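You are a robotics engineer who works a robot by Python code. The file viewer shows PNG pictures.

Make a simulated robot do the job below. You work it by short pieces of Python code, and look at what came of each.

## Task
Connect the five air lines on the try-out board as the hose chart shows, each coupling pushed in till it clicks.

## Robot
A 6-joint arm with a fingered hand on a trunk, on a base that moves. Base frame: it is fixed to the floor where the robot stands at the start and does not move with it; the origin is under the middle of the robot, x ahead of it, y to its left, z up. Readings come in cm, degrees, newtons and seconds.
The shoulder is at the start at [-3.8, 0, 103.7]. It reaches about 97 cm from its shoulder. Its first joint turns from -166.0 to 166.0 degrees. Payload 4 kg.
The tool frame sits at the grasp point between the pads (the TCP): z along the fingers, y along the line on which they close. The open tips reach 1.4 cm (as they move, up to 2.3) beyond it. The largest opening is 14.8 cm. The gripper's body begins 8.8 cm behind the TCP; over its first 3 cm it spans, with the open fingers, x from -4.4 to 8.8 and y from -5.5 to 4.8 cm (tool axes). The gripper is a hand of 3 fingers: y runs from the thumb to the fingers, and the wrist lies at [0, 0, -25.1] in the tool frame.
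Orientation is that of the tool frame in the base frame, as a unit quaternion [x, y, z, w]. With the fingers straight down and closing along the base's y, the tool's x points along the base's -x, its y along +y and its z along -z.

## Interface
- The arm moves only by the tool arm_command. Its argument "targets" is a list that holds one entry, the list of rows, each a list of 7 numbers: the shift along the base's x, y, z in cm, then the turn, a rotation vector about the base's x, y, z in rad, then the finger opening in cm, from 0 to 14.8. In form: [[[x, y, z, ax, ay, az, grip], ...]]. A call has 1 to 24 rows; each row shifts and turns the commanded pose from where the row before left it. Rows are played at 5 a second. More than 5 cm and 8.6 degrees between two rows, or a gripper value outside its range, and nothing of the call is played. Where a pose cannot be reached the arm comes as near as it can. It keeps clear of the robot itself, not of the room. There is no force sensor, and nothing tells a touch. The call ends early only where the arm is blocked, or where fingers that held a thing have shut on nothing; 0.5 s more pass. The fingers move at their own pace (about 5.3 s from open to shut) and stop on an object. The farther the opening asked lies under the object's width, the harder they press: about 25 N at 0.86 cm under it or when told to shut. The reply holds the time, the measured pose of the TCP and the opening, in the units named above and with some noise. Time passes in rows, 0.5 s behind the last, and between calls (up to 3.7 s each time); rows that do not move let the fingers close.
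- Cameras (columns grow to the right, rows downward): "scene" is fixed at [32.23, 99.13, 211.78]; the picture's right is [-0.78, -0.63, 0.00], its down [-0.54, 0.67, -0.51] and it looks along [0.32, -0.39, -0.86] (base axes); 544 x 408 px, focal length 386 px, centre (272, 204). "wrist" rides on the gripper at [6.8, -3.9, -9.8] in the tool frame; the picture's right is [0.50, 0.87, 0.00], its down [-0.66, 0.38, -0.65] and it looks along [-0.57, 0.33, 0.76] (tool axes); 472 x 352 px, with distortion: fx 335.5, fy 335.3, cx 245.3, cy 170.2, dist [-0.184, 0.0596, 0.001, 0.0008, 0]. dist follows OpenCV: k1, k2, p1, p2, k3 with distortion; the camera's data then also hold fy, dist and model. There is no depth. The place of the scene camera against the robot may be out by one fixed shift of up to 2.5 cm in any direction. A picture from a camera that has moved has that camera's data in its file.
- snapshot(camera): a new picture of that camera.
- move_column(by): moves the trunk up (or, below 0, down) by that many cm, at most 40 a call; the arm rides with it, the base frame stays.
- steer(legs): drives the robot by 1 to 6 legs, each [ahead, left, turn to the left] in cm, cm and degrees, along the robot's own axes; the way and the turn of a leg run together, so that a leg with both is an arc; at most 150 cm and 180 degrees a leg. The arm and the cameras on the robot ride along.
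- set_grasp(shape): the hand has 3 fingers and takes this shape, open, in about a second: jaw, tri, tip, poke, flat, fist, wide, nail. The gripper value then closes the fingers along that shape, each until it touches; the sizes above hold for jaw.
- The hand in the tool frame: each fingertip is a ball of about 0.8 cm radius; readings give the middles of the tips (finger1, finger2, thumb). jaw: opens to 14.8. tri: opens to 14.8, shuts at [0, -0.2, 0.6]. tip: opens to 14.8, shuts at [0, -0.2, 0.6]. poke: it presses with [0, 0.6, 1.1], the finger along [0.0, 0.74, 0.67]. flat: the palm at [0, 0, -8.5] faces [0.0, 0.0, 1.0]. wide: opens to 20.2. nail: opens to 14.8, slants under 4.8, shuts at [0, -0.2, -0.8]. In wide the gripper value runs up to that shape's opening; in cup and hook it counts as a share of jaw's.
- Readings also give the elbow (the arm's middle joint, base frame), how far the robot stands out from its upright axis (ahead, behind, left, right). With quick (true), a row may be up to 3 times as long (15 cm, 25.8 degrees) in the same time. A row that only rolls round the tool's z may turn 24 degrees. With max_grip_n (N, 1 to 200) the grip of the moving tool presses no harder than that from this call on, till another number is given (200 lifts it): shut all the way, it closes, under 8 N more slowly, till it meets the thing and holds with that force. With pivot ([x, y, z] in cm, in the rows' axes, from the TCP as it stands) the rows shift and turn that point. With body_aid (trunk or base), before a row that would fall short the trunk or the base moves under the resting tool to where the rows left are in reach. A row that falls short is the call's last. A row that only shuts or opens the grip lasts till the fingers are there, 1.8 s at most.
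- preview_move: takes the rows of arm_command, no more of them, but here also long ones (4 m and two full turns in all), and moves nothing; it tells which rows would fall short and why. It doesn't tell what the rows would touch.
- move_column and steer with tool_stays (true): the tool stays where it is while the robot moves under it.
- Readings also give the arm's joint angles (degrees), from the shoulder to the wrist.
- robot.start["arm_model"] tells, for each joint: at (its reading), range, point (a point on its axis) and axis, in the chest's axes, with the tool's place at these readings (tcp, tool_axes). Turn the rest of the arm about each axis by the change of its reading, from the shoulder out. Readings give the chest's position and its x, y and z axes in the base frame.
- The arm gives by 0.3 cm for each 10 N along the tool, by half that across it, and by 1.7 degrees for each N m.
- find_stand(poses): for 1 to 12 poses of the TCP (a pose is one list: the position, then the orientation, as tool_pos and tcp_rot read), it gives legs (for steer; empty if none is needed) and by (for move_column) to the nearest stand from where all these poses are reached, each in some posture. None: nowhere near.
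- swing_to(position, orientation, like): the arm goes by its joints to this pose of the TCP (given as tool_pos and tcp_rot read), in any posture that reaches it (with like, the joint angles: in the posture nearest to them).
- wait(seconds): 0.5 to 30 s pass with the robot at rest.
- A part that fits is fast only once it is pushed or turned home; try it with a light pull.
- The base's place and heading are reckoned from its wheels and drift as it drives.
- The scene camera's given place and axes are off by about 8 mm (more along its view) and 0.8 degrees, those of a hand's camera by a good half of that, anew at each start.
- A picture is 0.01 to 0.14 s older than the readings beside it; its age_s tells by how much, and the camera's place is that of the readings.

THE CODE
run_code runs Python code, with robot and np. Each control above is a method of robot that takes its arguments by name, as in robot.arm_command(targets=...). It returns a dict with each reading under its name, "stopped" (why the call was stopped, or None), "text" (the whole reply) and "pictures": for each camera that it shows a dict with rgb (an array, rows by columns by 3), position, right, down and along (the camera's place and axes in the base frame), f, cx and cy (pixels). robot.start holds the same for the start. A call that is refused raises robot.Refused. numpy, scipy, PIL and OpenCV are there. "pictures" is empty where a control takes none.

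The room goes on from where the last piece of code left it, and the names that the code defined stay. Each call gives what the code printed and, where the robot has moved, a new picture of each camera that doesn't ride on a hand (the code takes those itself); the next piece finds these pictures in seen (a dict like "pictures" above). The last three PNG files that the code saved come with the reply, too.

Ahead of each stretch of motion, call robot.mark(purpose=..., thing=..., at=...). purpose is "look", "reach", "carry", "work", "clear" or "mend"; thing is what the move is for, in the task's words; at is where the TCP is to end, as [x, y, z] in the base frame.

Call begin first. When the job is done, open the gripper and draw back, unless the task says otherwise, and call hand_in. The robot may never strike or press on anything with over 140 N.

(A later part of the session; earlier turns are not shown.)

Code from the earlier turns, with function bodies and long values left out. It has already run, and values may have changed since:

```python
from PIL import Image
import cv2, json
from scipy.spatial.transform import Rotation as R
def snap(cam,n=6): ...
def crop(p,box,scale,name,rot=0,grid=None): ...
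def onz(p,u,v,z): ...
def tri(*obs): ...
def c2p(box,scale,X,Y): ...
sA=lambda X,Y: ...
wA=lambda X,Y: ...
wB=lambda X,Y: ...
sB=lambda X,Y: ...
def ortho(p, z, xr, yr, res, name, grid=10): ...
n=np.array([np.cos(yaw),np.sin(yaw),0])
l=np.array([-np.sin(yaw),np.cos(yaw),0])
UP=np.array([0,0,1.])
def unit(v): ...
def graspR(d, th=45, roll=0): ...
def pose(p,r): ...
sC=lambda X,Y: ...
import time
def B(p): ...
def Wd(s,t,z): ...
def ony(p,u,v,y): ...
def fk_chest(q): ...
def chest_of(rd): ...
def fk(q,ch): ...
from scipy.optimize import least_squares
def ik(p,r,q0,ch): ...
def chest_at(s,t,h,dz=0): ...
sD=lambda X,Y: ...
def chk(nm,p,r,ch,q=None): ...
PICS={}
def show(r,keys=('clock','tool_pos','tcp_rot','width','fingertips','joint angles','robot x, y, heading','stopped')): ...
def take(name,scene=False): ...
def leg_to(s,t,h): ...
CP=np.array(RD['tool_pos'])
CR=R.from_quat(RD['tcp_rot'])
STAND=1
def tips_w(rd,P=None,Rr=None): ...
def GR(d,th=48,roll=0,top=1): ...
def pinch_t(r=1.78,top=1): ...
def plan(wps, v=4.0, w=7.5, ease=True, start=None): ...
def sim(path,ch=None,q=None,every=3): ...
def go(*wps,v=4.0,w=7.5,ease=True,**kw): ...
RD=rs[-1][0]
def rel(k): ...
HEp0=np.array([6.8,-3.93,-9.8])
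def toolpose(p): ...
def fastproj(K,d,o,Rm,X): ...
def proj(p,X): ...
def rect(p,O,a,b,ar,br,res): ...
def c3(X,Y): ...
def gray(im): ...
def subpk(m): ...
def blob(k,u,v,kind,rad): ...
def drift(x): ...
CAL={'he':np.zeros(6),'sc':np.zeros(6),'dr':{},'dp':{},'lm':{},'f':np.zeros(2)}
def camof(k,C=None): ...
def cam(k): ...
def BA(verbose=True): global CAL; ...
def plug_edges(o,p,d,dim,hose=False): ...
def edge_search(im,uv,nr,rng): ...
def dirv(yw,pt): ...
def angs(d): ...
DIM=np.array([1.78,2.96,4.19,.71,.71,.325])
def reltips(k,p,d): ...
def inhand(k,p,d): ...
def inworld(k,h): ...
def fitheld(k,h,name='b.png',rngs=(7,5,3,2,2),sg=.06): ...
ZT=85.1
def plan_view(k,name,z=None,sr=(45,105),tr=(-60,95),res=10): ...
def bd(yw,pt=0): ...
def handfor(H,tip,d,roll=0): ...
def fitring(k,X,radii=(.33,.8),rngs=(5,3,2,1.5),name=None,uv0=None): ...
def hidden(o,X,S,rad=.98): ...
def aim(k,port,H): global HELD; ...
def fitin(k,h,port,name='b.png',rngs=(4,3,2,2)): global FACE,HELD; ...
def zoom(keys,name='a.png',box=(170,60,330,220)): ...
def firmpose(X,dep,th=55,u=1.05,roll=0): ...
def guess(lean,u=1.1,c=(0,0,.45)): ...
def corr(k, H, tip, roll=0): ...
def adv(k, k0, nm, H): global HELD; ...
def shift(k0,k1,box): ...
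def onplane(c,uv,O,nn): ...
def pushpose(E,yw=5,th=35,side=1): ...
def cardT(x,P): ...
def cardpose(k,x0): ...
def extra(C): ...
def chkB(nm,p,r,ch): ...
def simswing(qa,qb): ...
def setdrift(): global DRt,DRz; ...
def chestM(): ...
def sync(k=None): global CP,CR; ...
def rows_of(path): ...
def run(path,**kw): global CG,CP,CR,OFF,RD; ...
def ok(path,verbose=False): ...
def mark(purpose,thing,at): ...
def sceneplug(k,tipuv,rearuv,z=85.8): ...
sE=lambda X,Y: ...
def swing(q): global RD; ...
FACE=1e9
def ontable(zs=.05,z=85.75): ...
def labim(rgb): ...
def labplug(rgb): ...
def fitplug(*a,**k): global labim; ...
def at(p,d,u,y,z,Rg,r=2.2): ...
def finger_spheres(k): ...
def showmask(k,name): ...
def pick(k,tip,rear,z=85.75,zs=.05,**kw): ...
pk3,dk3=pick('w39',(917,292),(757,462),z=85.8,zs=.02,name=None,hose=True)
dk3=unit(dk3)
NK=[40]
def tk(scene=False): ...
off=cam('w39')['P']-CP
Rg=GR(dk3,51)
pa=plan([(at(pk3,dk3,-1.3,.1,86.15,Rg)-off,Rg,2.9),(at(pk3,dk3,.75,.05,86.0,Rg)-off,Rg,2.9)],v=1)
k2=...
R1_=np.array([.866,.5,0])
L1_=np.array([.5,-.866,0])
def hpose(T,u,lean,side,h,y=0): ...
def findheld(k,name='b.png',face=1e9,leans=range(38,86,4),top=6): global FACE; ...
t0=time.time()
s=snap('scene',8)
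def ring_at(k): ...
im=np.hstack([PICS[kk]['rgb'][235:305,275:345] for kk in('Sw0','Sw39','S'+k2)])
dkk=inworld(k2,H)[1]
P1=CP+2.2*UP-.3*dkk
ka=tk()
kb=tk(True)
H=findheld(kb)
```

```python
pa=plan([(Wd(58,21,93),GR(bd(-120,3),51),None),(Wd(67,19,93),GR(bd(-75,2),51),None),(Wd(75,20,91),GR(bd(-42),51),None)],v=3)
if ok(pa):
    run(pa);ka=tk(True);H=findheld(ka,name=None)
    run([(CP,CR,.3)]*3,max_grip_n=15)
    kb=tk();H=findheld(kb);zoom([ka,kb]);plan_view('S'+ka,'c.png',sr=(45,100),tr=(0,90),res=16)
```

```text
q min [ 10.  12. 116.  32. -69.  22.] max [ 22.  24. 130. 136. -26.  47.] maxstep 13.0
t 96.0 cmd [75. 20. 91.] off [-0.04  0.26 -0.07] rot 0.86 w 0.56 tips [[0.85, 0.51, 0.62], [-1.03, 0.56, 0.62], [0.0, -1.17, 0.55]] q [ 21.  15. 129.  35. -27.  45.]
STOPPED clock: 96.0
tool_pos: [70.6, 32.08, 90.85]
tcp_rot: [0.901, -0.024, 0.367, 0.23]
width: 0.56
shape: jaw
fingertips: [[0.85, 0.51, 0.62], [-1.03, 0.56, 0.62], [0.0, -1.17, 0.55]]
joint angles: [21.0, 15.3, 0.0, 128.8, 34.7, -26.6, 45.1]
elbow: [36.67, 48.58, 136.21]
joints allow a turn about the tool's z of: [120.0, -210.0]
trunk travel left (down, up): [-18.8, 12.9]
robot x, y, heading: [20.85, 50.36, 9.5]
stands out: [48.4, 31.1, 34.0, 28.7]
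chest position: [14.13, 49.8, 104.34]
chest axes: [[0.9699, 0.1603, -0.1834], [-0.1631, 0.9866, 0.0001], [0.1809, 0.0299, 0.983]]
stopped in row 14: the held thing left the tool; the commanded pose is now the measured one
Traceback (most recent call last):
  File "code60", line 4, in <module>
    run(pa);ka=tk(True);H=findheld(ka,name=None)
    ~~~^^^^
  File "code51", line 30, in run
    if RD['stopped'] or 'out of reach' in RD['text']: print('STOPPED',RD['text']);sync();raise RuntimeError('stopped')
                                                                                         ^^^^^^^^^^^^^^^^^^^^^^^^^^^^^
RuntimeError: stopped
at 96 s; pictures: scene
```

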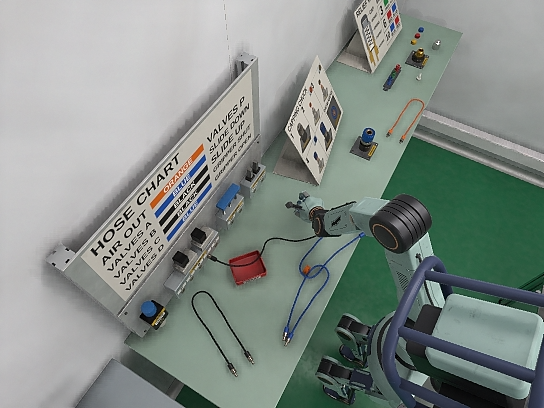

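```python
ka=tk(True);crop(PICS[ka],(0,0,472,352),3,'a.png',grid=20);plan_view('S'+ka,'c.png',sr=(45,100),tr=(0,90),res=16)
```

```text
at 96 s; pictures: a.png, c.png
```

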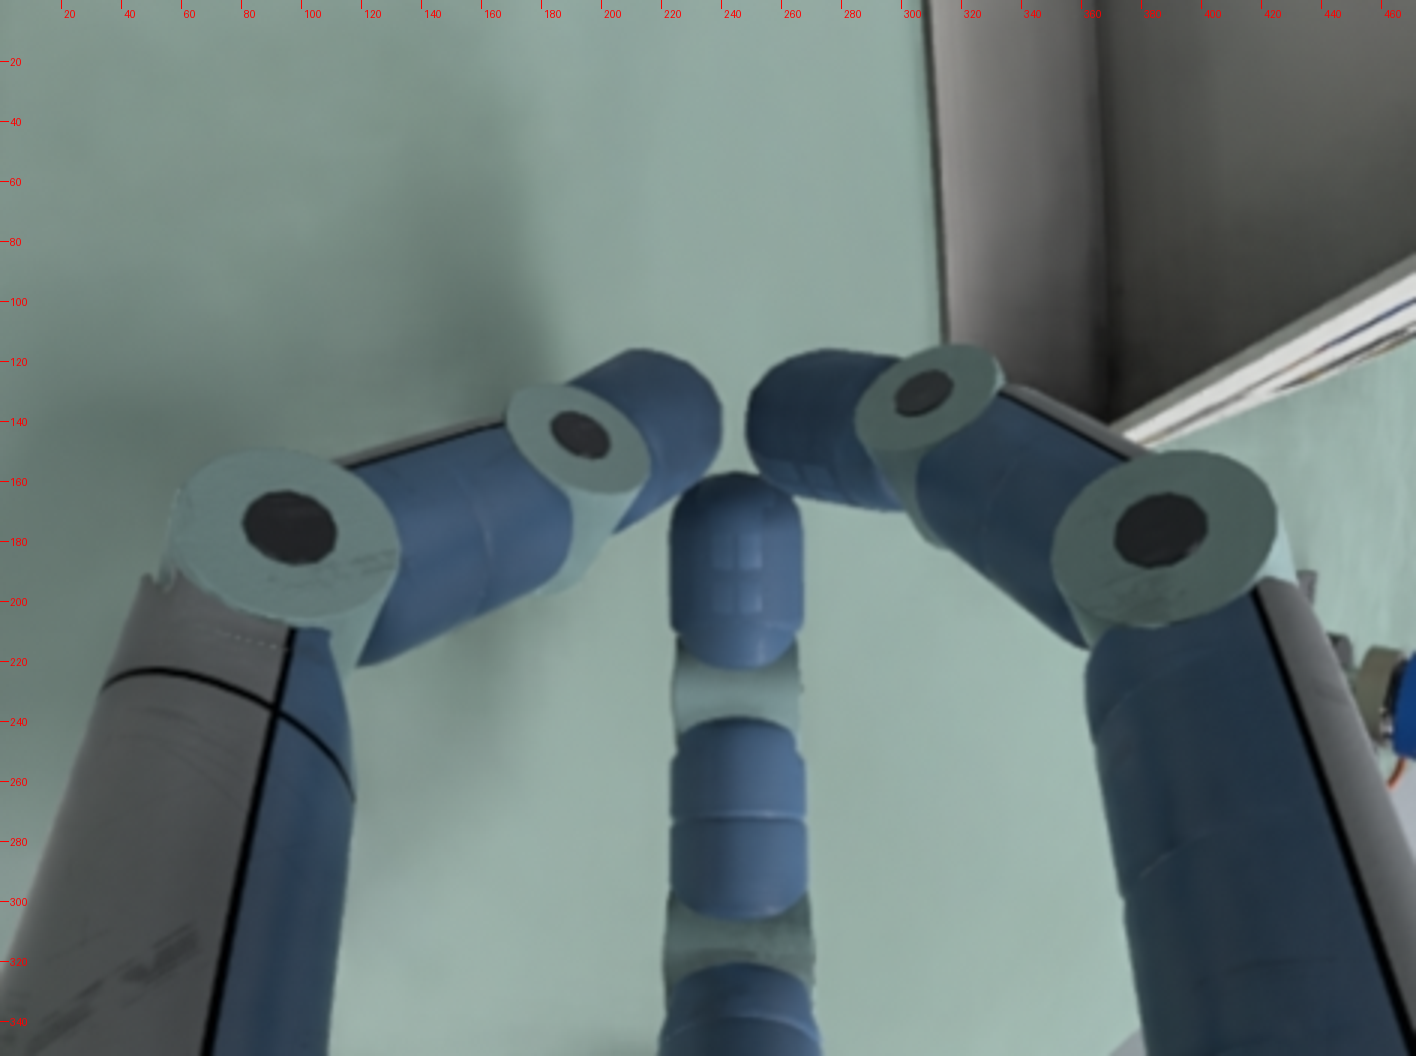

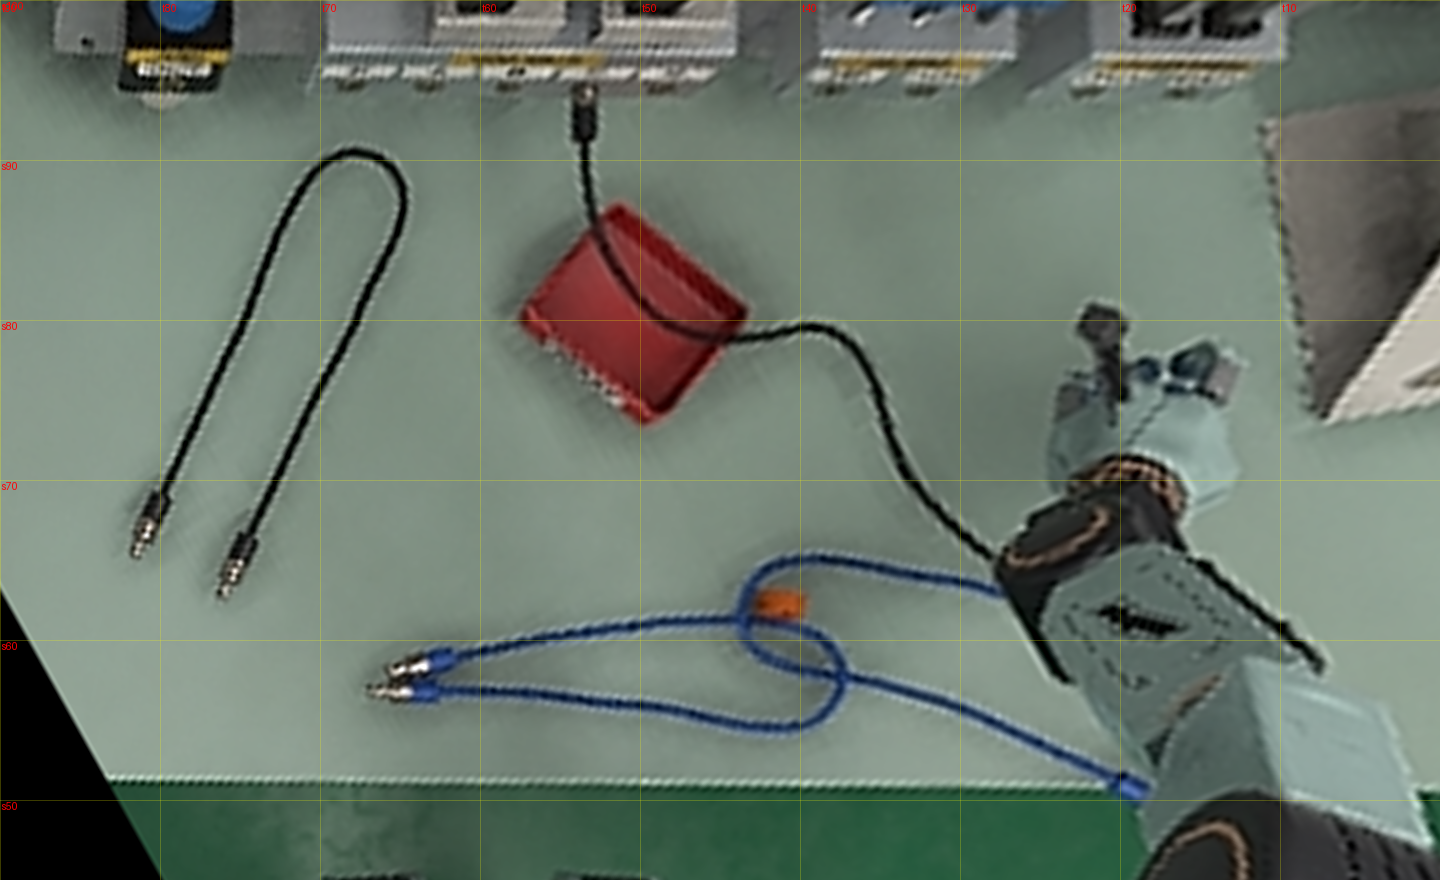

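```python
mark('mend','free end of the black air line',Wd(63,22,87));CG=.6
pa=plan([(Wd(71,22,95),GR(bd(-75),48),3.6),(Wd(65,25,93.5),GR(bd(-112),45),3.6)],v=3)
if ok(pa):
    run(pa);ka=tk(True);crop(PICS[ka],(0,0,472,352),3,'a.png',grid=20)
```

```text
q min [  7.  11. 110.  35. -65.   7.] max [ 21.  18. 129. 133. -26.  45.] maxstep 18.0
t 98.6 cmd [65.  25.  93.5] off [ 0.07  0.18 -0.02] rot 0.14 w 3.56 tips [[2.26, 1.3, 0.59], [-2.26, 1.27, 0.5], [-0.03, -2.7, 0.54]] q [  7.  18. 110. 133. -65.  15.]
at 99 s; pictures: scene, a.png
```

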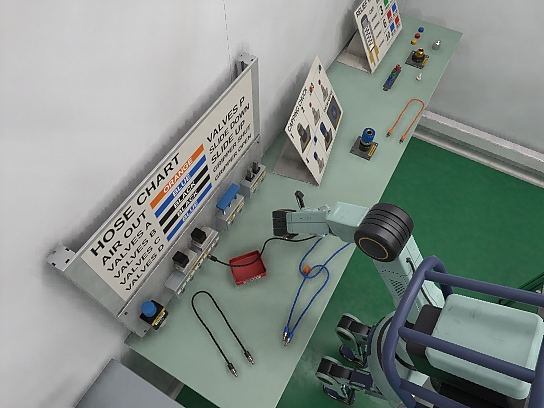

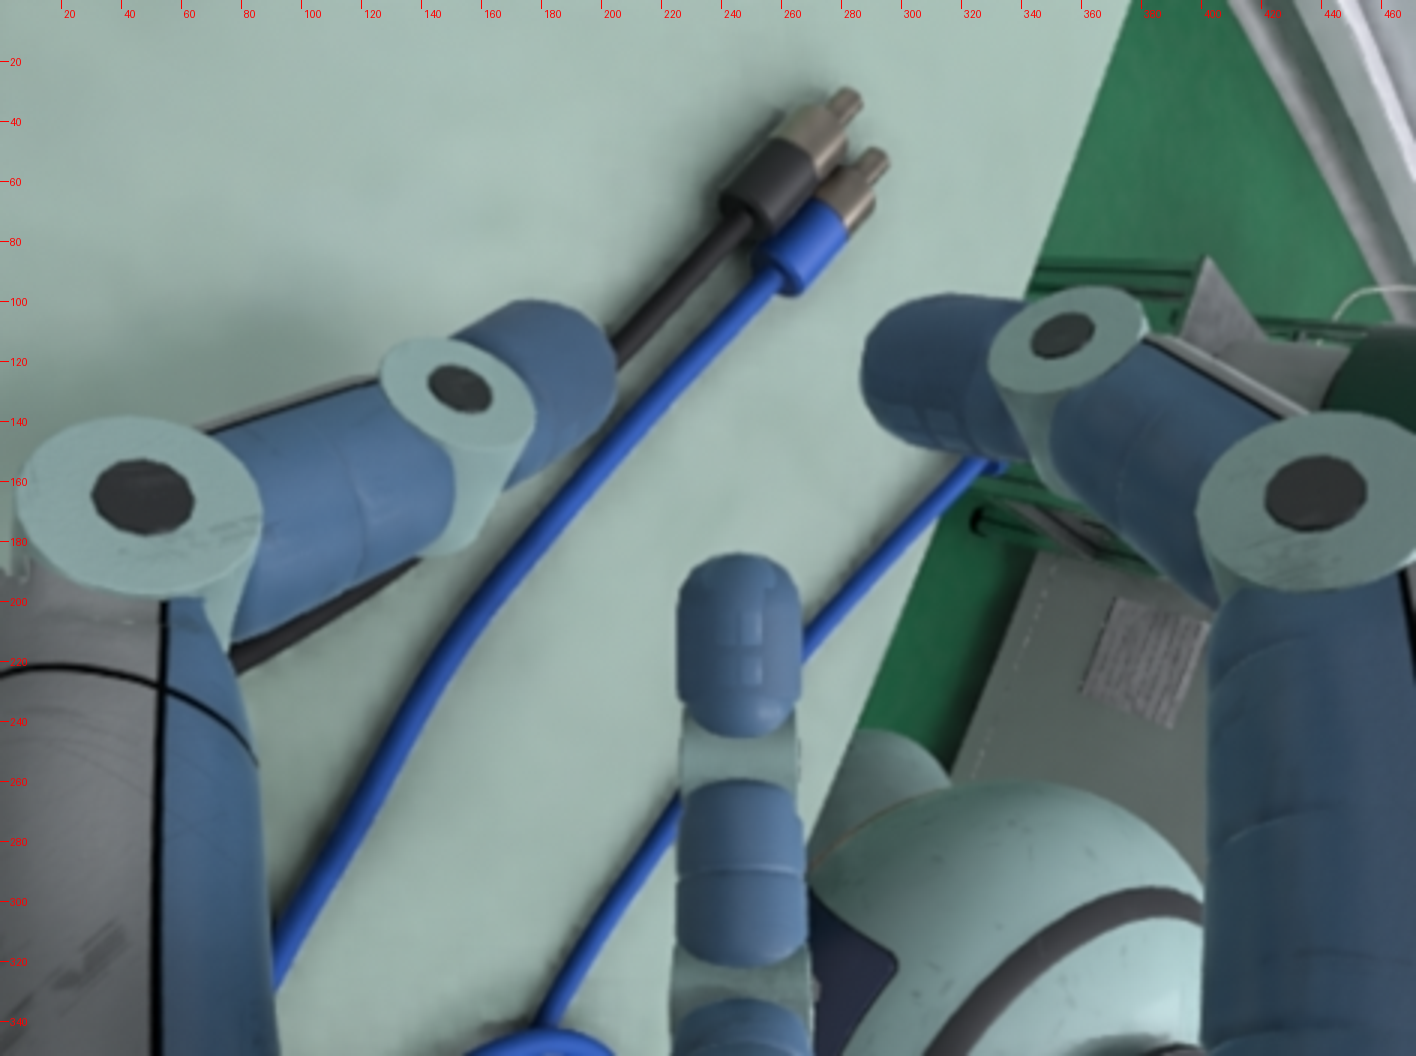

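```python
RING0=Wd(64.3,40.9,ZT)
Rr_=GR(bd(-90),17)*R.from_euler('z',-30,degrees=True)
mark('mend','tipped orange ring',Wd(62.4,41.3,87.2))
pa=plan([(Wd(64,35,96),GR(bd(-98),28)*R.from_euler('z',-20,degrees=True),4.6),(Wd(63.2,42.5,92.5),Rr_,4.6)],v=3)
if ok(pa):
    run(pa);ka=tk(True);crop(PICS[ka],(0,0,472,352),3,'a.png',grid=20)
crop(PICS['Sw45'],(295,258,320,283),30,'b.png',grid=5)
```

```text
q min [ -5.   2. 110. 133. -65. -37.] max [  7.  18. 125. 155. -47.  15.] maxstep 7.0
t 101.0 cmd [63.2 42.5 92.5] off [0.02 0.17 0.05] rot 0.21 w 4.59 tips [[2.76, 1.62, 0.61], [-2.73, 1.5, 0.65], [-0.02, -3.12, 0.62]] q [ -5.   2. 124. 155. -47. -37.]
at 101 s; pictures: scene, a.png, b.png
```

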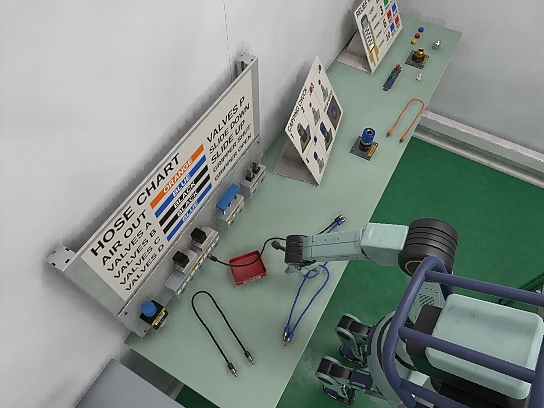

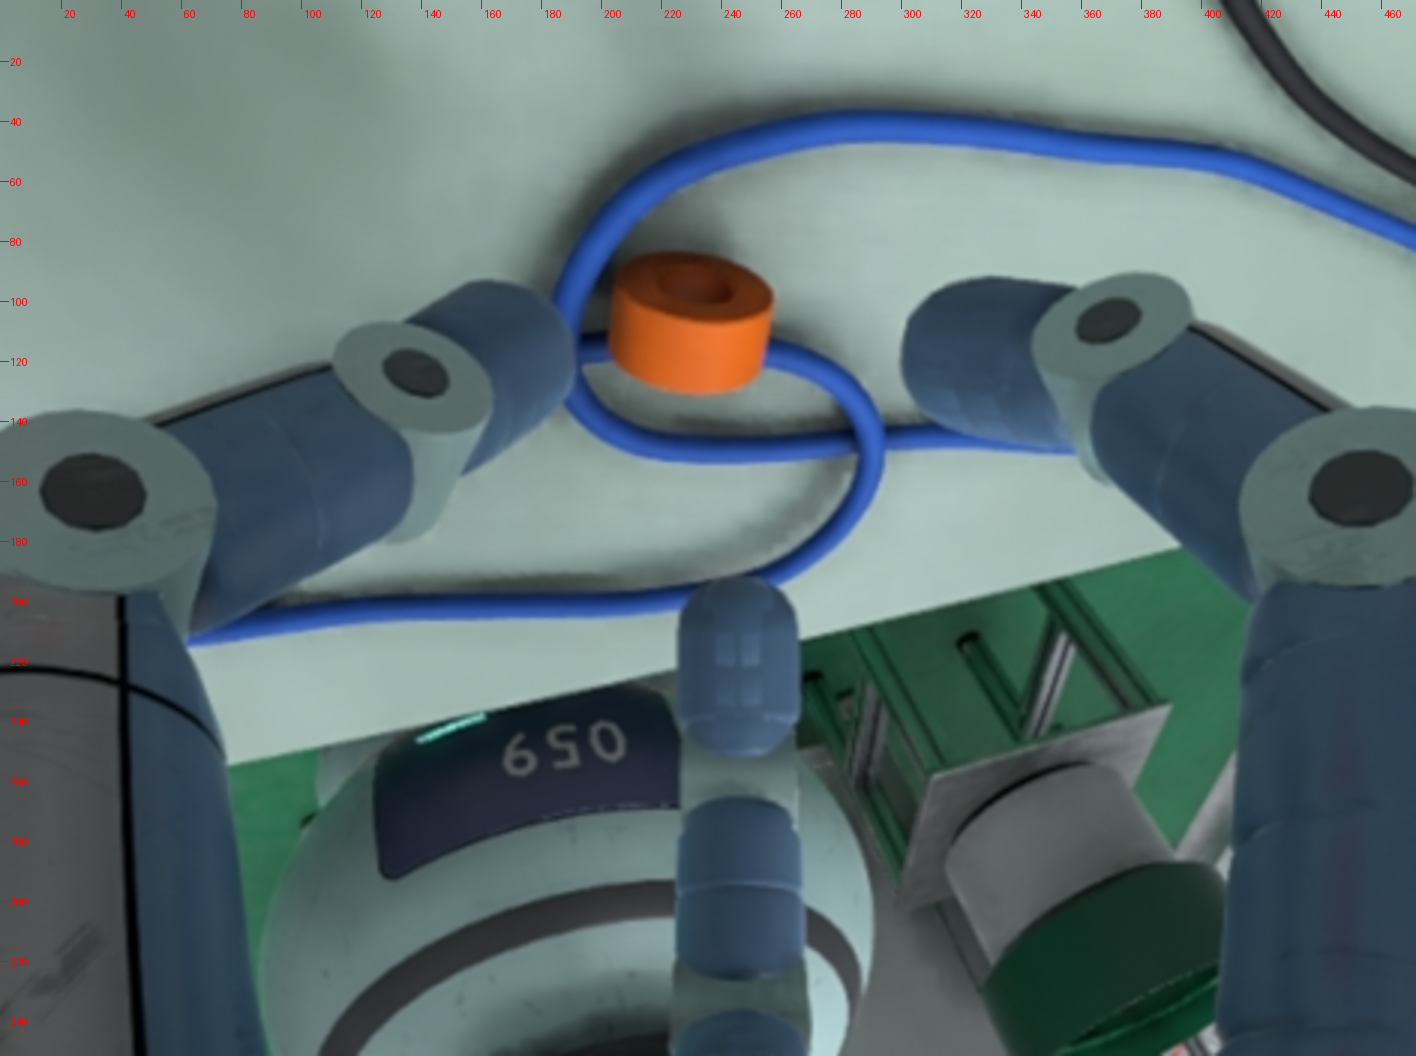

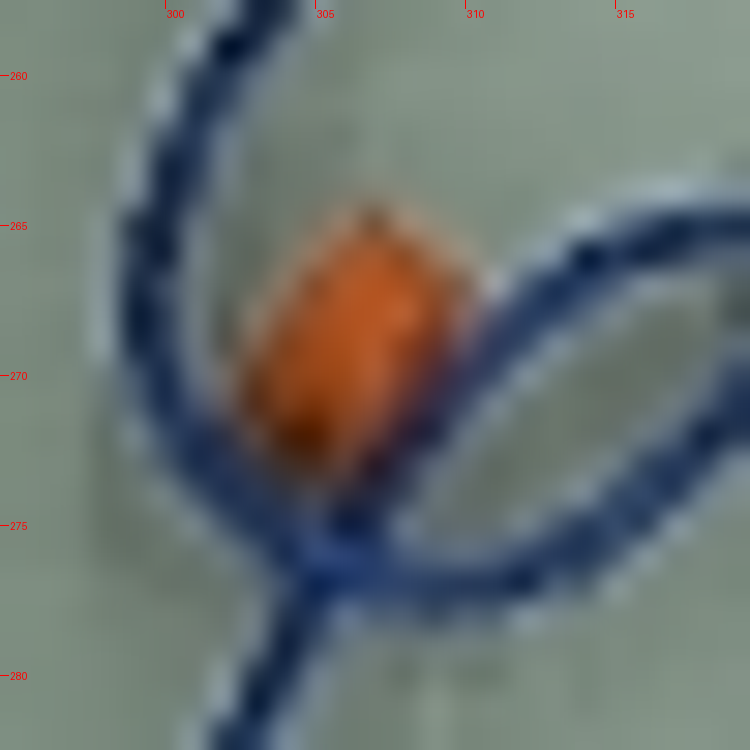

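```python
c=cam(ka);e3=lambda X,Y:np.array(c3(X,Y))
def ringres(x):
    C=Wd(x[0],x[1],ZT+x[3]);a=bd(x[2]);b=np.cross(UP,a);ph=np.linspace(0,2*np.pi,720);U=np.outer(np.cos(ph),b)+np.outer(np.sin(ph),UP)
    f=proj(c,C+a*x[4]/2+x[3]*U);r=proj(c,C-a*x[4]/2+x[3]*U)
    return [np.linalg.norm(f-e3(*p),axis=1).min() for p in((614,277),(773,297),(716,323),(680,252),(650,312),(740,263),(632,259),(755,317))]+[np.linalg.norm(r-e3(*p),axis=1).min() for p in((700,394),(650,384),(745,386),(620,364))]+list(proj(c,C+a*x[4]/2)-e3(694,287))
s=least_squares(ringres,[62.4,41.3,0,1.45,1.6],diff_step=1e-3,x_scale=[1,1,10,1,1]);print(s.x,s.fun)
from scipy.optimize import minimize
s=minimize(lambda x:np.sum(np.square(ringres(x))),s.x+[0,0,1,0,0],method='Nelder-Mead',options={'initial_simplex':s.x+np.vstack([np.zeros(5),np.diag([.1,.1,4,.05,.1])])});print(s.x,s.fun);xr=s.x
print('B1 U',[B(onz(c,*c3(*p),85.55)).round(1).tolist() for p in((570,300),(600,230),(660,175),(760,140),(860,125))])
print('B2',[B(onz(c,*c3(*p),85.4)).round(1).tolist() for p in((595,348),(780,355))])
RC=Wd(xr[0],xr[1],ZT+xr[3]);Rr_=GR(bd(xr[2]-90),14)*R.from_euler('z',-30,degrees=True)
Pg=RC+bd(xr[2])*.5+UP*.55-Rr_.apply([0,0,.55])
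pa=plan([(Pg+2.5*UP,Rr_,3.7),(Pg,Rr_,3.7)],v=2)
Rt_=R.from_euler('z',20,degrees=True)*R.from_rotvec(l*np.radians(52))*Rr_;print('ring top now points',B((Rt_*Rr_.inv()).apply(-bd(xr[2]))))
pb_=plan([(Pg+5*UP,Rr_,1),(Wd(63,22,94),GR(bd(-115),35)*R.from_euler('z',-55,degrees=True),1),(Wd(62,3,90),Rt_,1),(Wd(62,3,88),Rt_,1)],start=pa[-1]);ok(pa+pb_,True)
```

```text
[62.13 41.62 -7.62  1.36  1.34] [ 0.72  0.13  0.29  0.02  0.3   0.13  0.55  0.21  0.1   0.44  0.37  0.72  0.35 -0.45]
[62.15 41.64 -8.46  1.37  1.33] 1.7433750964651071
B1 U [[62.4, 43.6, 85.6], [63.7, 43.0, 85.6], [64.5, 41.8, 85.6], [64.9, 40.1, 85.6], [65.0, 38.2, 85.6]]
B2 [[61.2, 43.2, 85.4], [60.4, 39.6, 85.4]]
ring top now points [-0.62 -0.07  0.78]
q min [ -5.   2.  74. 135. -81. -90.] max [ 31.  47. 126. 161. -40. -32.] maxstep 8.0
2 tcp [63. 42. 89.] q [ -1.   6. 126. 159. -42. -34.] wr [ 64.  48. 114.] el [ 39.  47. 139.]  
5 tcp [63. 42. 89.] q [ -1.   6. 126. 159. -42. -34.] wr [ 64.  48. 114.] el [ 39.  47. 139.]  
8 tcp [63. 36. 94.] q [  3.   6. 119. 154. -55. -41.] wr [ 66.  45. 117.] el [ 39.  46. 139.]  
11 tcp [63. 25. 94.] q [ 14.  12. 113. 144. -57. -50.] wr [ 69.  37. 115.] el [ 43.  44. 137.]  
14 tcp [63. 13. 93.] q [ 25.  24.  98. 141. -66. -69.] wr [ 73.  26. 113.] el [ 48.  39. 133.]  
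17 tcp [62.  4. 91.] q [ 31.  41.  78. 136. -78. -88.] wr [ 77.  16. 106.] el [ 53.  33. 125.]  
19 tcp [62.  3. 88.] q [ 31.  47.  74. 135. -80. -89.] wr [ 78.  15. 102.] el [ 54.  32. 122.]
at 101 s; pictures: scene
```

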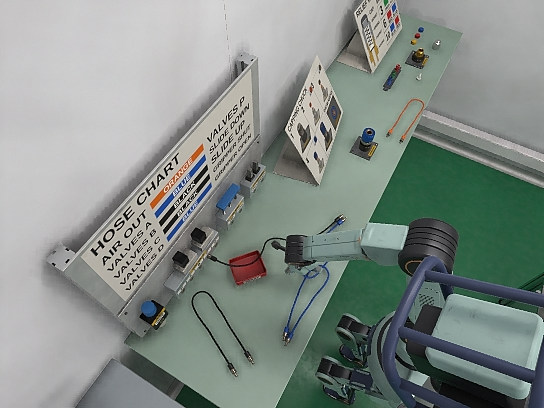

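```python
Rr_=R.from_rotvec(l*np.radians(-7))*GR(bd(xr[2]-90),11)*R.from_euler('z',-30,degrees=True)
off=cam(ka)['P']-CP
Pg=RC+bd(xr[2])*.42+UP*.5-Rr_.apply([0,0,.55])-off*[1,1,0]
pa=plan([(Pg+2.5*UP,Rr_,3.5),(Pg,Rr_,3.5)],v=2)
if ok(pa):
    run(pa+[(Pg,Rr_,1.0)]*3,max_grip_n=5);k1=tk()
    run([(Pg+.8*UP,Rr_,1.0),(Pg+1.8*UP,Rr_,1.0),(Pg+3*UP,Rr_,1.0)]);k2=tk(True);zoom([k1,k2],box=(145,50,345,250))
```

```text
q min [ -5.   1. 124. 155. -47. -37.] max [  1.   4. 132. 160. -29. -33.] maxstep 6.0
t 103.4 cmd [62.46 41.57 87.51] off [-0.02  0.03 -0.02] rot 0.22 w 1.51 tips [[1.0, 0.58, 0.37], [-1.39, 0.84, 0.58], [0.01, -1.23, 0.5]] q [  1.   4. 133. 158. -29. -32.]
t 104.6 cmd [62.46 41.57 90.51] off [-0.06  0.17  0.  ] rot 0.28 w 1.5 tips [[1.0, 0.58, 0.37], [-1.43, 0.97, 0.59], [0.01, -1.23, 0.5]] q [  1.   0. 131. 161. -34. -36.]
at 105 s; pictures: scene, a.png
```

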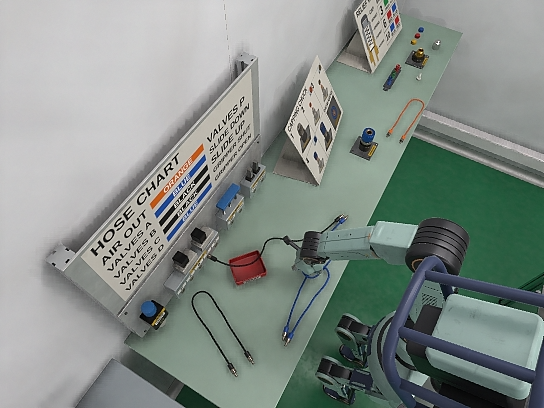

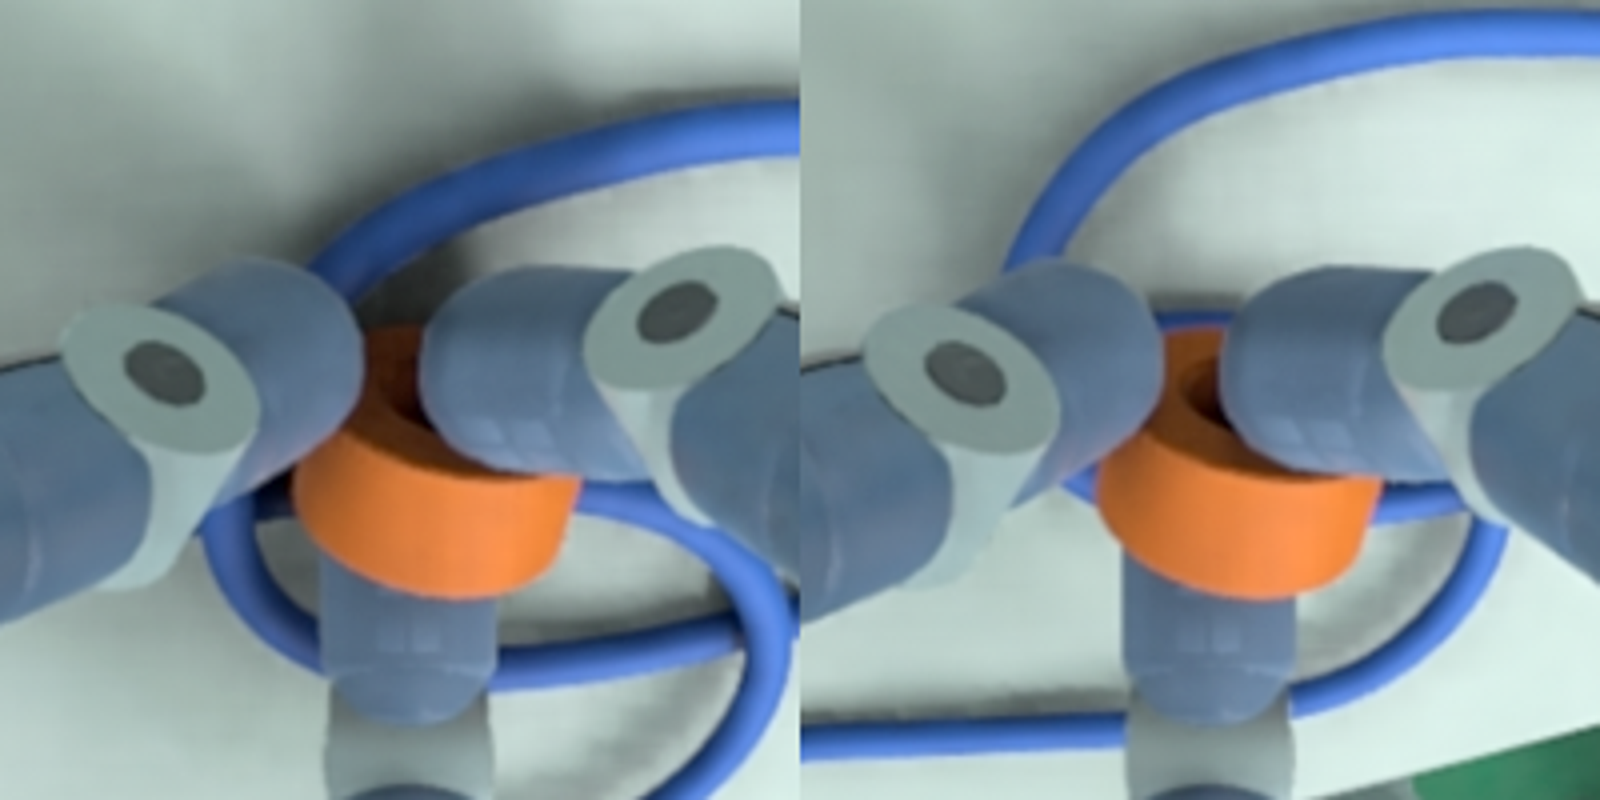

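```python
c=cam(k2);ez=lambda X,Y:np.array(c2p((145,50),4,X-800,Y));ph=np.linspace(0,2*np.pi,1440)
def ringh(x):
    a=dirv(150+x[3],x[4]);b=unit(np.cross(UP,a));U=np.outer(np.cos(ph),b)+np.outer(np.sin(ph),np.cross(a,b));W=lambda P:proj(c,c['P']+c['Rt'].apply(P))
    f=W(x[:3]-a*.665+1.37*U);r=W(x[:3]+a*.665+1.37*U);T=np.array(RD['fingertips'])
    return np.sum(np.square([np.linalg.norm(f-ez(*p),axis=1).min() for p in((1160,405),(1200,447),(1260,473),(1190,330))]+[np.linalg.norm(r-ez(*p),axis=1).min() for p in((1098,485),(1130,550),(1190,588),(1260,598),(1330,585),(1368,540))]+[((x[:3]-T[i])@a-1.35)/.1 for i in(0,2)]))
x0=np.array([-.55,.35,.5,0,0]);s=minimize(ringh,x0,method='Nelder-Mead',options={'initial_simplex':x0+np.vstack([np.zeros(5),np.diag([.2,.2,.2,8,8])])});print(s.x,s.fun)
ah=dirv(150+s.x[3],s.x[4]);chh=s.x[:3]
Rt_=R.from_euler('z',20,degrees=True)*R.from_rotvec(l*np.radians(39))*GR(bd(-90),0)*R.from_euler('z',-30,degrees=True)
aw=Rt_.apply(ah);low=Rt_.apply(chh)[2]-.665*aw[2]-1.37*np.sqrt(1-aw[2]**2);print('axis',B(aw),'ring low',low,'tips',Rt_.apply(RD['fingertips'])[:,2]-.8,'cam',B(Rt_.apply(HEp0)))
zt=ZT+.45-(Rt_.apply(RD['fingertips'])[:,2]-.8).min();Pt=Wd(57.5,0,max(zt,ZT-low+.05));print(B(Pt))
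pa=plan([(Wd(62,35,92.5),GR(bd(-100),18)*R.from_euler('z',-33,degrees=True),None),(Wd(59,15,93),GR(bd(-125),28)*R.from_euler('z',-70,degrees=True),None),(Pt+3*UP,Rt_,None)])
pa+=plan([(Pt,Rt_,None)],v=1,start=pa[-1],ease=False)
if ok(pa) and aw[2]>.55:
    mark('mend','tipped orange ring',Pt)
    run(pa+[(Pt,Rt_,2.6),(Pt+.1*UP,Rt_,3.6),(Pt+.3*UP,Rt_,4.8),(Pt+.5*UP,Rt_,4.8),(Pt+2*UP,Rt_,4.8),(Pt+5*UP,Rt_,4.8)])
    k1=tk(True);crop(PICS[k1],(0,0,472,352),2,'a.png',grid=20)
```

```text
[-0.49  0.79  0.95 14.64 -7.98] 43.64948732420714
axis [-0.7   0.01  0.71] ring low -1.6577219106513434 tips [-1.45 -0.17 -1.58] cam [11.53  4.2   2.67]
[57.5  -0.   87.13]
q min [   1.    0.   71.  151.  -79. -113.] max [ 42.  45. 131. 161. -34. -36.] maxstep 11.0
t 110.1 cmd [57.5  -0.   92.13] off [0.06 0.1  0.09] rot 0.43 w 4.82 tips [[2.73, 1.6, 0.52], [-2.75, 1.6, 0.6], [0.05, -3.15, 0.54]] q [  43.   41.   70.  153.  -81. -114.]
at 110 s; pictures: scene, a.png
```

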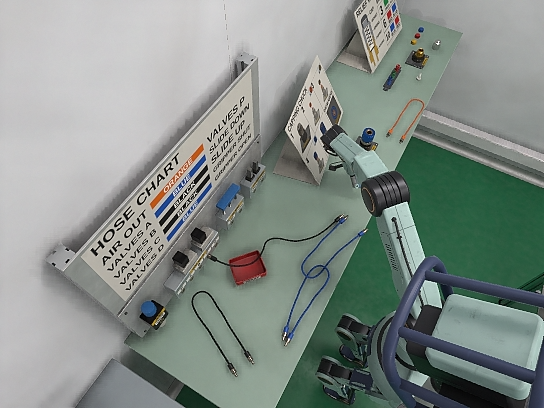

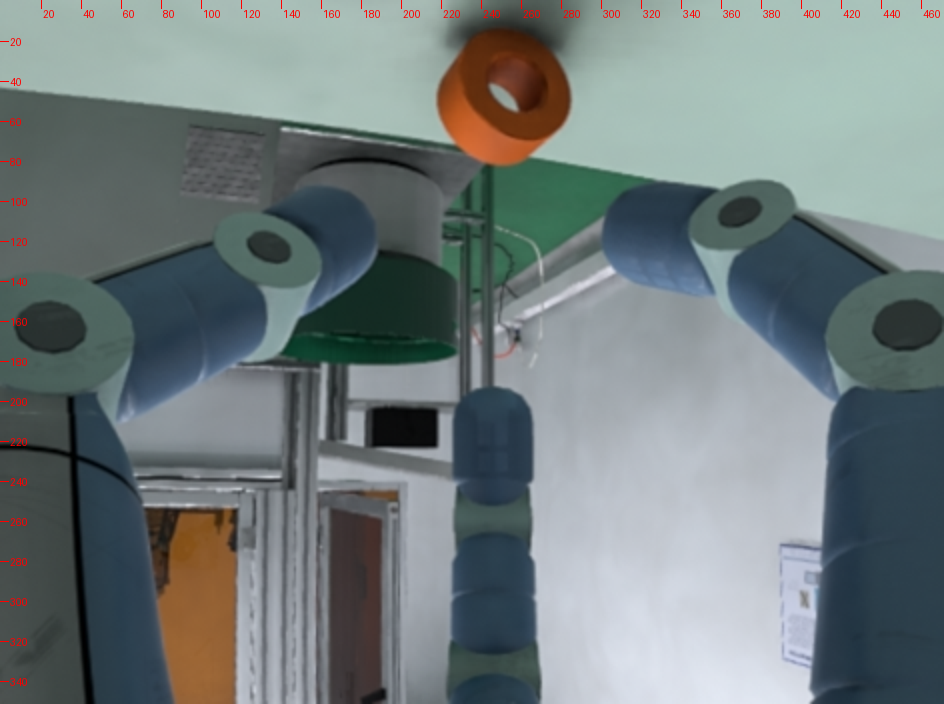

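```python
k1=tk(True);c=cam(k1);e2=lambda X,Y:np.array([X/2-.5,Y/2-.5])
def orange(im): im=im.astype(float);return (im[...,0]-im[...,1]>25)&(im[...,0]>1.5*im[...,1])
def fitsolid(k,x0,upright,box):
    c=cam(k);m=orange(c['rgb']).astype(np.uint8);mm=np.zeros_like(m);mm[box[1]:box[3],box[0]:box[2]]=m[box[1]:box[3],box[0]:box[2]]
    ct=max(cv2.findContours(mm,cv2.RETR_EXTERNAL,cv2.CHAIN_APPROX_NONE)[0],key=len)[:,0].astype(float);th=np.linspace(0,2*np.pi,48,endpoint=False);D=np.stack([np.cos(th),np.sin(th)]);sup=(ct@D).max(0)+.3
    def f(x):
        if upright: C=Wd(x[0],x[1],ZT+.665);a=UP;U=np.outer(D[0],n)+np.outer(D[1],l)
        else: C=Wd(x[0],x[1],ZT+1.37);a=bd(x[2]);U=np.outer(D[0],np.cross(UP,a))+np.outer(D[1],UP)
        return (proj(c,np.vstack([C+s*.665*a+1.37*U for s in(1,-1)]))@D).max(0)-sup
    s=least_squares(f,x0);print('ring',s.x,np.sqrt(np.mean(s.fun**2)).round(2));return s.x
xr=fitsolid(k1,[56.5,-.5,5],False,(200,5,300,100));fitsolid(k1,[56.5,-.5,35],False,(200,5,300,100))
crop(PICS[k1],(200,0,300,100),6,'a.png')
```

```text
ring [56.13 -0.76 -3.13] 0.42
ring [56.13 -0.72 56.48] 0.99
at 110 s; pictures: a.png
```

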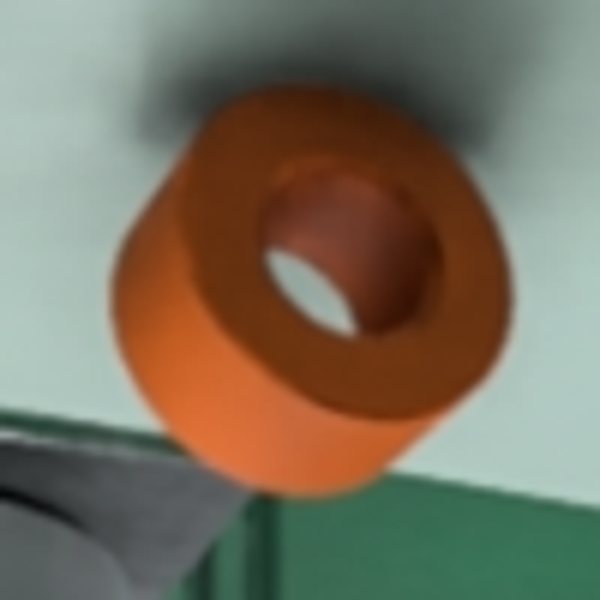

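```python
Rq=R.from_rotvec(np.cross(UP,bd(35))*np.radians(19))*GR(bd(-93),0)*R.from_euler('z',-30,degrees=True)
f2=np.array([-.866,.5,0])*3.55+[0,0,.6];Q=Wd(xr[0]-2.0,xr[1]+.1,ZT+3.0);Pq=Q-Rq.apply(f2)
print([B(Pq+Rq.apply(t)) for t in([3.07,1.78,.6],[0,-3.55,.6])])
pa=plan([(Pq+2.5*UP,Rq,5.7),(Pq,Rq,5.7)],v=2);pa+=plan([(Pq+3.0*bd(-3),Rq,5.7)],v=.7,start=pa[-1],ease=False)
if ok(pa):
    run(pa);k1=tk();crop(PICS[k1],(0,0,472,352),2,'a.png',grid=20)
```

```text
[array([59.17, -4.08, 87.35]), array([59.33,  1.95, 86.12])]
q min [  43.   34.   70.  153.  -81. -114.] max [ 49.  41.  84. 167. -57. -97.] maxstep 5.0
would fall short: row 6 (row 6: joint 4 at its end (1 is at the shoulder); short by 0.4 cm and 4.0 degrees; another posture of the arm reaches the last pose; with body_aid the robot looks for a place from which the rows are in reach)
2 tcp [58. -1. 92.] q [  46.   38.   74.  159.  -73. -107.] wr [ 69.   4. 114.] el [ 48.  28. 127.]  
3 tcp [58. -1. 91.] q [  47.   37.   77.  162.  -69. -104.] wr [ 67.   4. 114.] el [ 47.  28. 128.] LIMIT [4] 
4 tcp [58. -1. 91.] q [  48.   35.   80.  165.  -64. -102.] wr [ 66.   4. 114.] el [ 46.  28. 129.] LIMIT [4] 
5 tcp [58. -1. 90.] q [ 49.  34.  83. 167. -59. -99.] wr [ 64.   4. 114.] el [ 46.  29. 129.] LIMIT [4] 
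6 tcp [58. -1. 89.] q [ 49.  35.  83. 167. -58. -99.] wr [ 64.   4. 112.] el [ 46.  28. 129.] LIMIT [4] 
7 tcp [58. -1. 88.] q [ 49.  36.  84. 167. -57. -98.] wr [ 64.   4. 111.] el [ 46.  28. 129.] LIMIT [4] 
8 tcp [58. -1. 88.] q [ 49.  36.  82. 167. -57. -98.] wr [ 65.   4. 111.] el [ 47.  28. 128.] LIMIT [4] 
9 tcp [59. -1. 88.] q [ 48.  37.  81. 167. -58. -98.] wr [ 66.   4. 111.] el [ 47.  28. 128.] LIMIT [4] 
10 tcp [60. -1. 88.] q [ 48.  37.  80. 167. -59. -98.] wr [ 66.   4. 111.] el [ 47.  28. 128.] LIMIT [4] 
11 tcp [60. -1. 88.] q [ 47.  38.  79. 167. -60. -97.] wr [ 67.   4. 111.] el [ 47.  28. 127.] LIMIT [4] 
12 tcp [61. -1. 88.] q [ 47.  38.  77. 167. -60. -97.] wr [ 67.   4. 111.] el [ 48.  28. 127.] LIMIT [4]
at 110 s; pictures: scene
```

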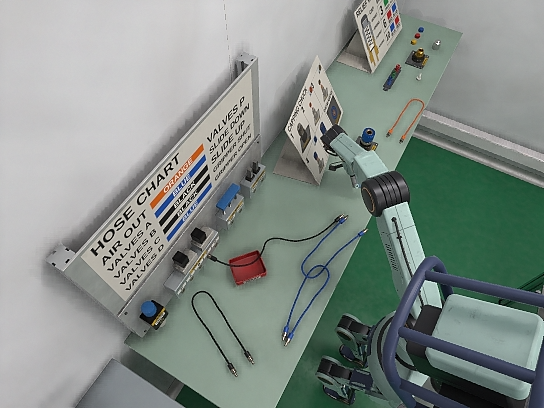

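```python
Rq=R.from_rotvec(np.cross(UP,bd(68))*np.radians(26))*GR(bd(-93),0)*R.from_euler('z',-30,degrees=True)
f2=np.array([-.866,.5,0])*3.17+[0,0,.6];Q=Wd(xr[0]-2.0,xr[1]+.1,ZT+2.95);Pq=Q-Rq.apply(f2)
print([B(Pq+Rq.apply(t)) for t in([2.75,1.6,.6],[0,-3.17,.6])])
pa=plan([(Pq+2.5*UP,Rq,4.8),(Pq,Rq,4.8)],v=2);pa+=plan([(Pq+3.0*bd(-3),Rq,4.8)],v=.7,start=pa[-1],ease=False)
if ok(pa):
    run(pa);k1=tk();crop(PICS[k1],(0,0,472,352),2,'a.png',grid=20)
```

```text
[array([58.77, -3.56, 88.52]), array([58.86,  1.45, 86.23])]
q min [  43.   26.   70.  153.  -81. -114.] max [ 48.  41.  99. 157. -38. -82.] maxstep 7.0
t 113.2 cmd [60.35 -0.83 88.14] off [0.13 0.05 0.04] rot 0.23 w 4.84 tips [[2.73, 1.6, 0.52], [-2.75, 1.6, 0.6], [0.05, -3.15, 0.54]] q [ 45.  30.  94. 155. -41. -83.]
at 113 s; pictures: scene, a.png
```

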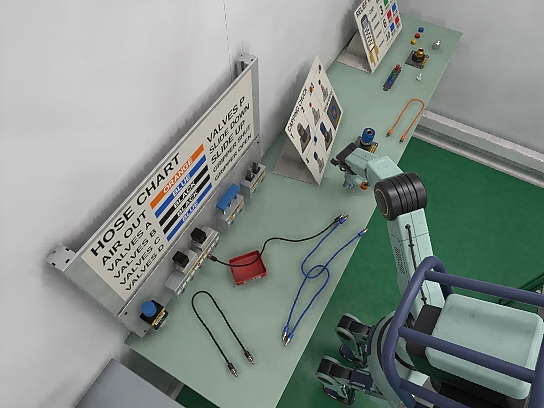

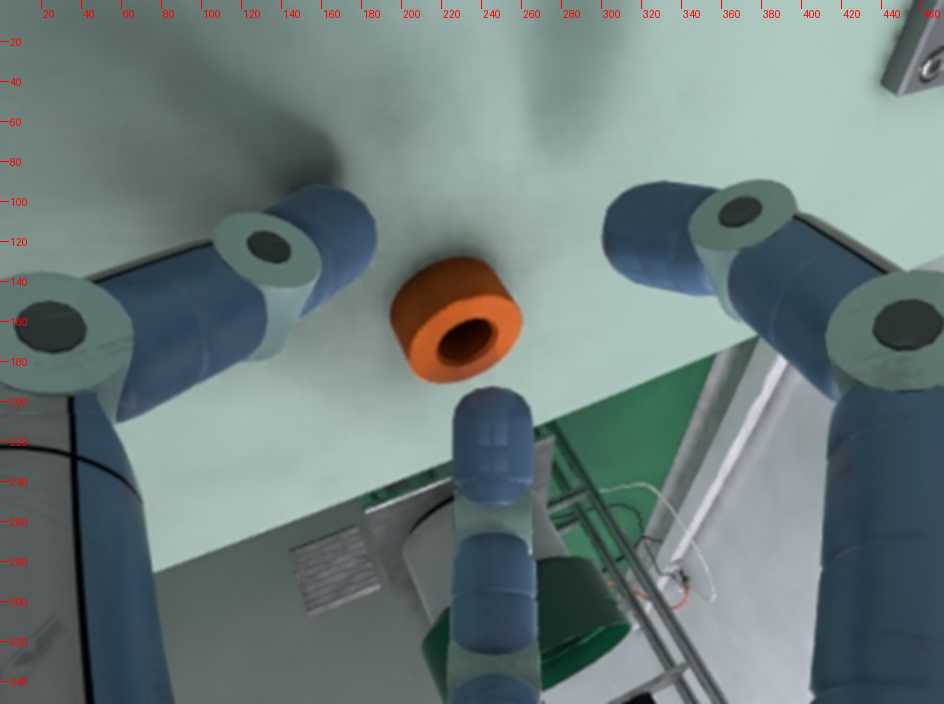

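```python
XR=fitsolid(k1,[58.2,-.9],True,(180,110,280,193))
S=cam('S'+k2);pk,dk=sceneplug('Sw45',sA(517,1148),sA(460,1060))
mark('reach','left black air line',pk)
Rg=GR(dk,54);Ph=at(pk,dk,-.5,0,89.5,Rg)
pa=plan([(Wd(61,1,95),GR(bd(-95),34)*R.from_euler('z',-35,degrees=True),3.4),(Wd(72,28,106),GR(bd(-45),62),3.4),(Wd(78,50,108),GR(bd(10),72),3.4),(Wd(75,72,105),GR(bd(85),62),3.4),(Ph+6*UP+2*n,GR(bd(145),56),3.4),(Ph,Rg,3.4)],v=4.6,w=8.3)
print(len(pa))
if ok(pa):
    run(pa);ka=tk(True);crop(PICS[ka],(0,0,472,352),2,'a.png',grid=20);FACE=1e9
    pk,dk=fitplug([ka],pk,dk,prior=ontable(.1,85.8),name='b.png',hose=True);plan_view('S'+ka,'c.png',sr=(45,100),tr=(-10,90),res=14)
```

```text
ring [58.12 -0.92] 0.7
rear [66.59 74.36 85.8 ] yaw 154.83398077281964 len 4.427805383165587
35
q min [ -18.  -11.   70. -149. -100.  -83.] max [ 45.  44. 140. 155. -21. 116.] maxstep 16.0
t 118.0 cmd [ 77.84  55.22 107.85] off [-0.   -0.    0.07] rot 0.10 w 3.42 tips [[2.13, 1.3, 0.62], [-2.16, 1.32, 0.61], [0.03, -2.58, 0.64]] q [  3.  -6. 137. -44. -38.  87.]
t 122.4 cmd [66.9  74.22 90.74] off [ 0.13 -0.11  0.02] rot 0.19 w 3.42 tips [[2.13, 1.3, 0.62], [-2.16, 1.32, 0.61], [0.03, -2.58, 0.64]] q [ -18.   44.   71. -149.  -97.   96.]
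fit rear [66.51 74.44 85.76] yaw/pitch [163.25  -0.87] sd [0.03 0.05 0.08 0.39 0.61] n [60] med 0.48 []
at 122 s; pictures: scene, a.png, b.png, c.png
```

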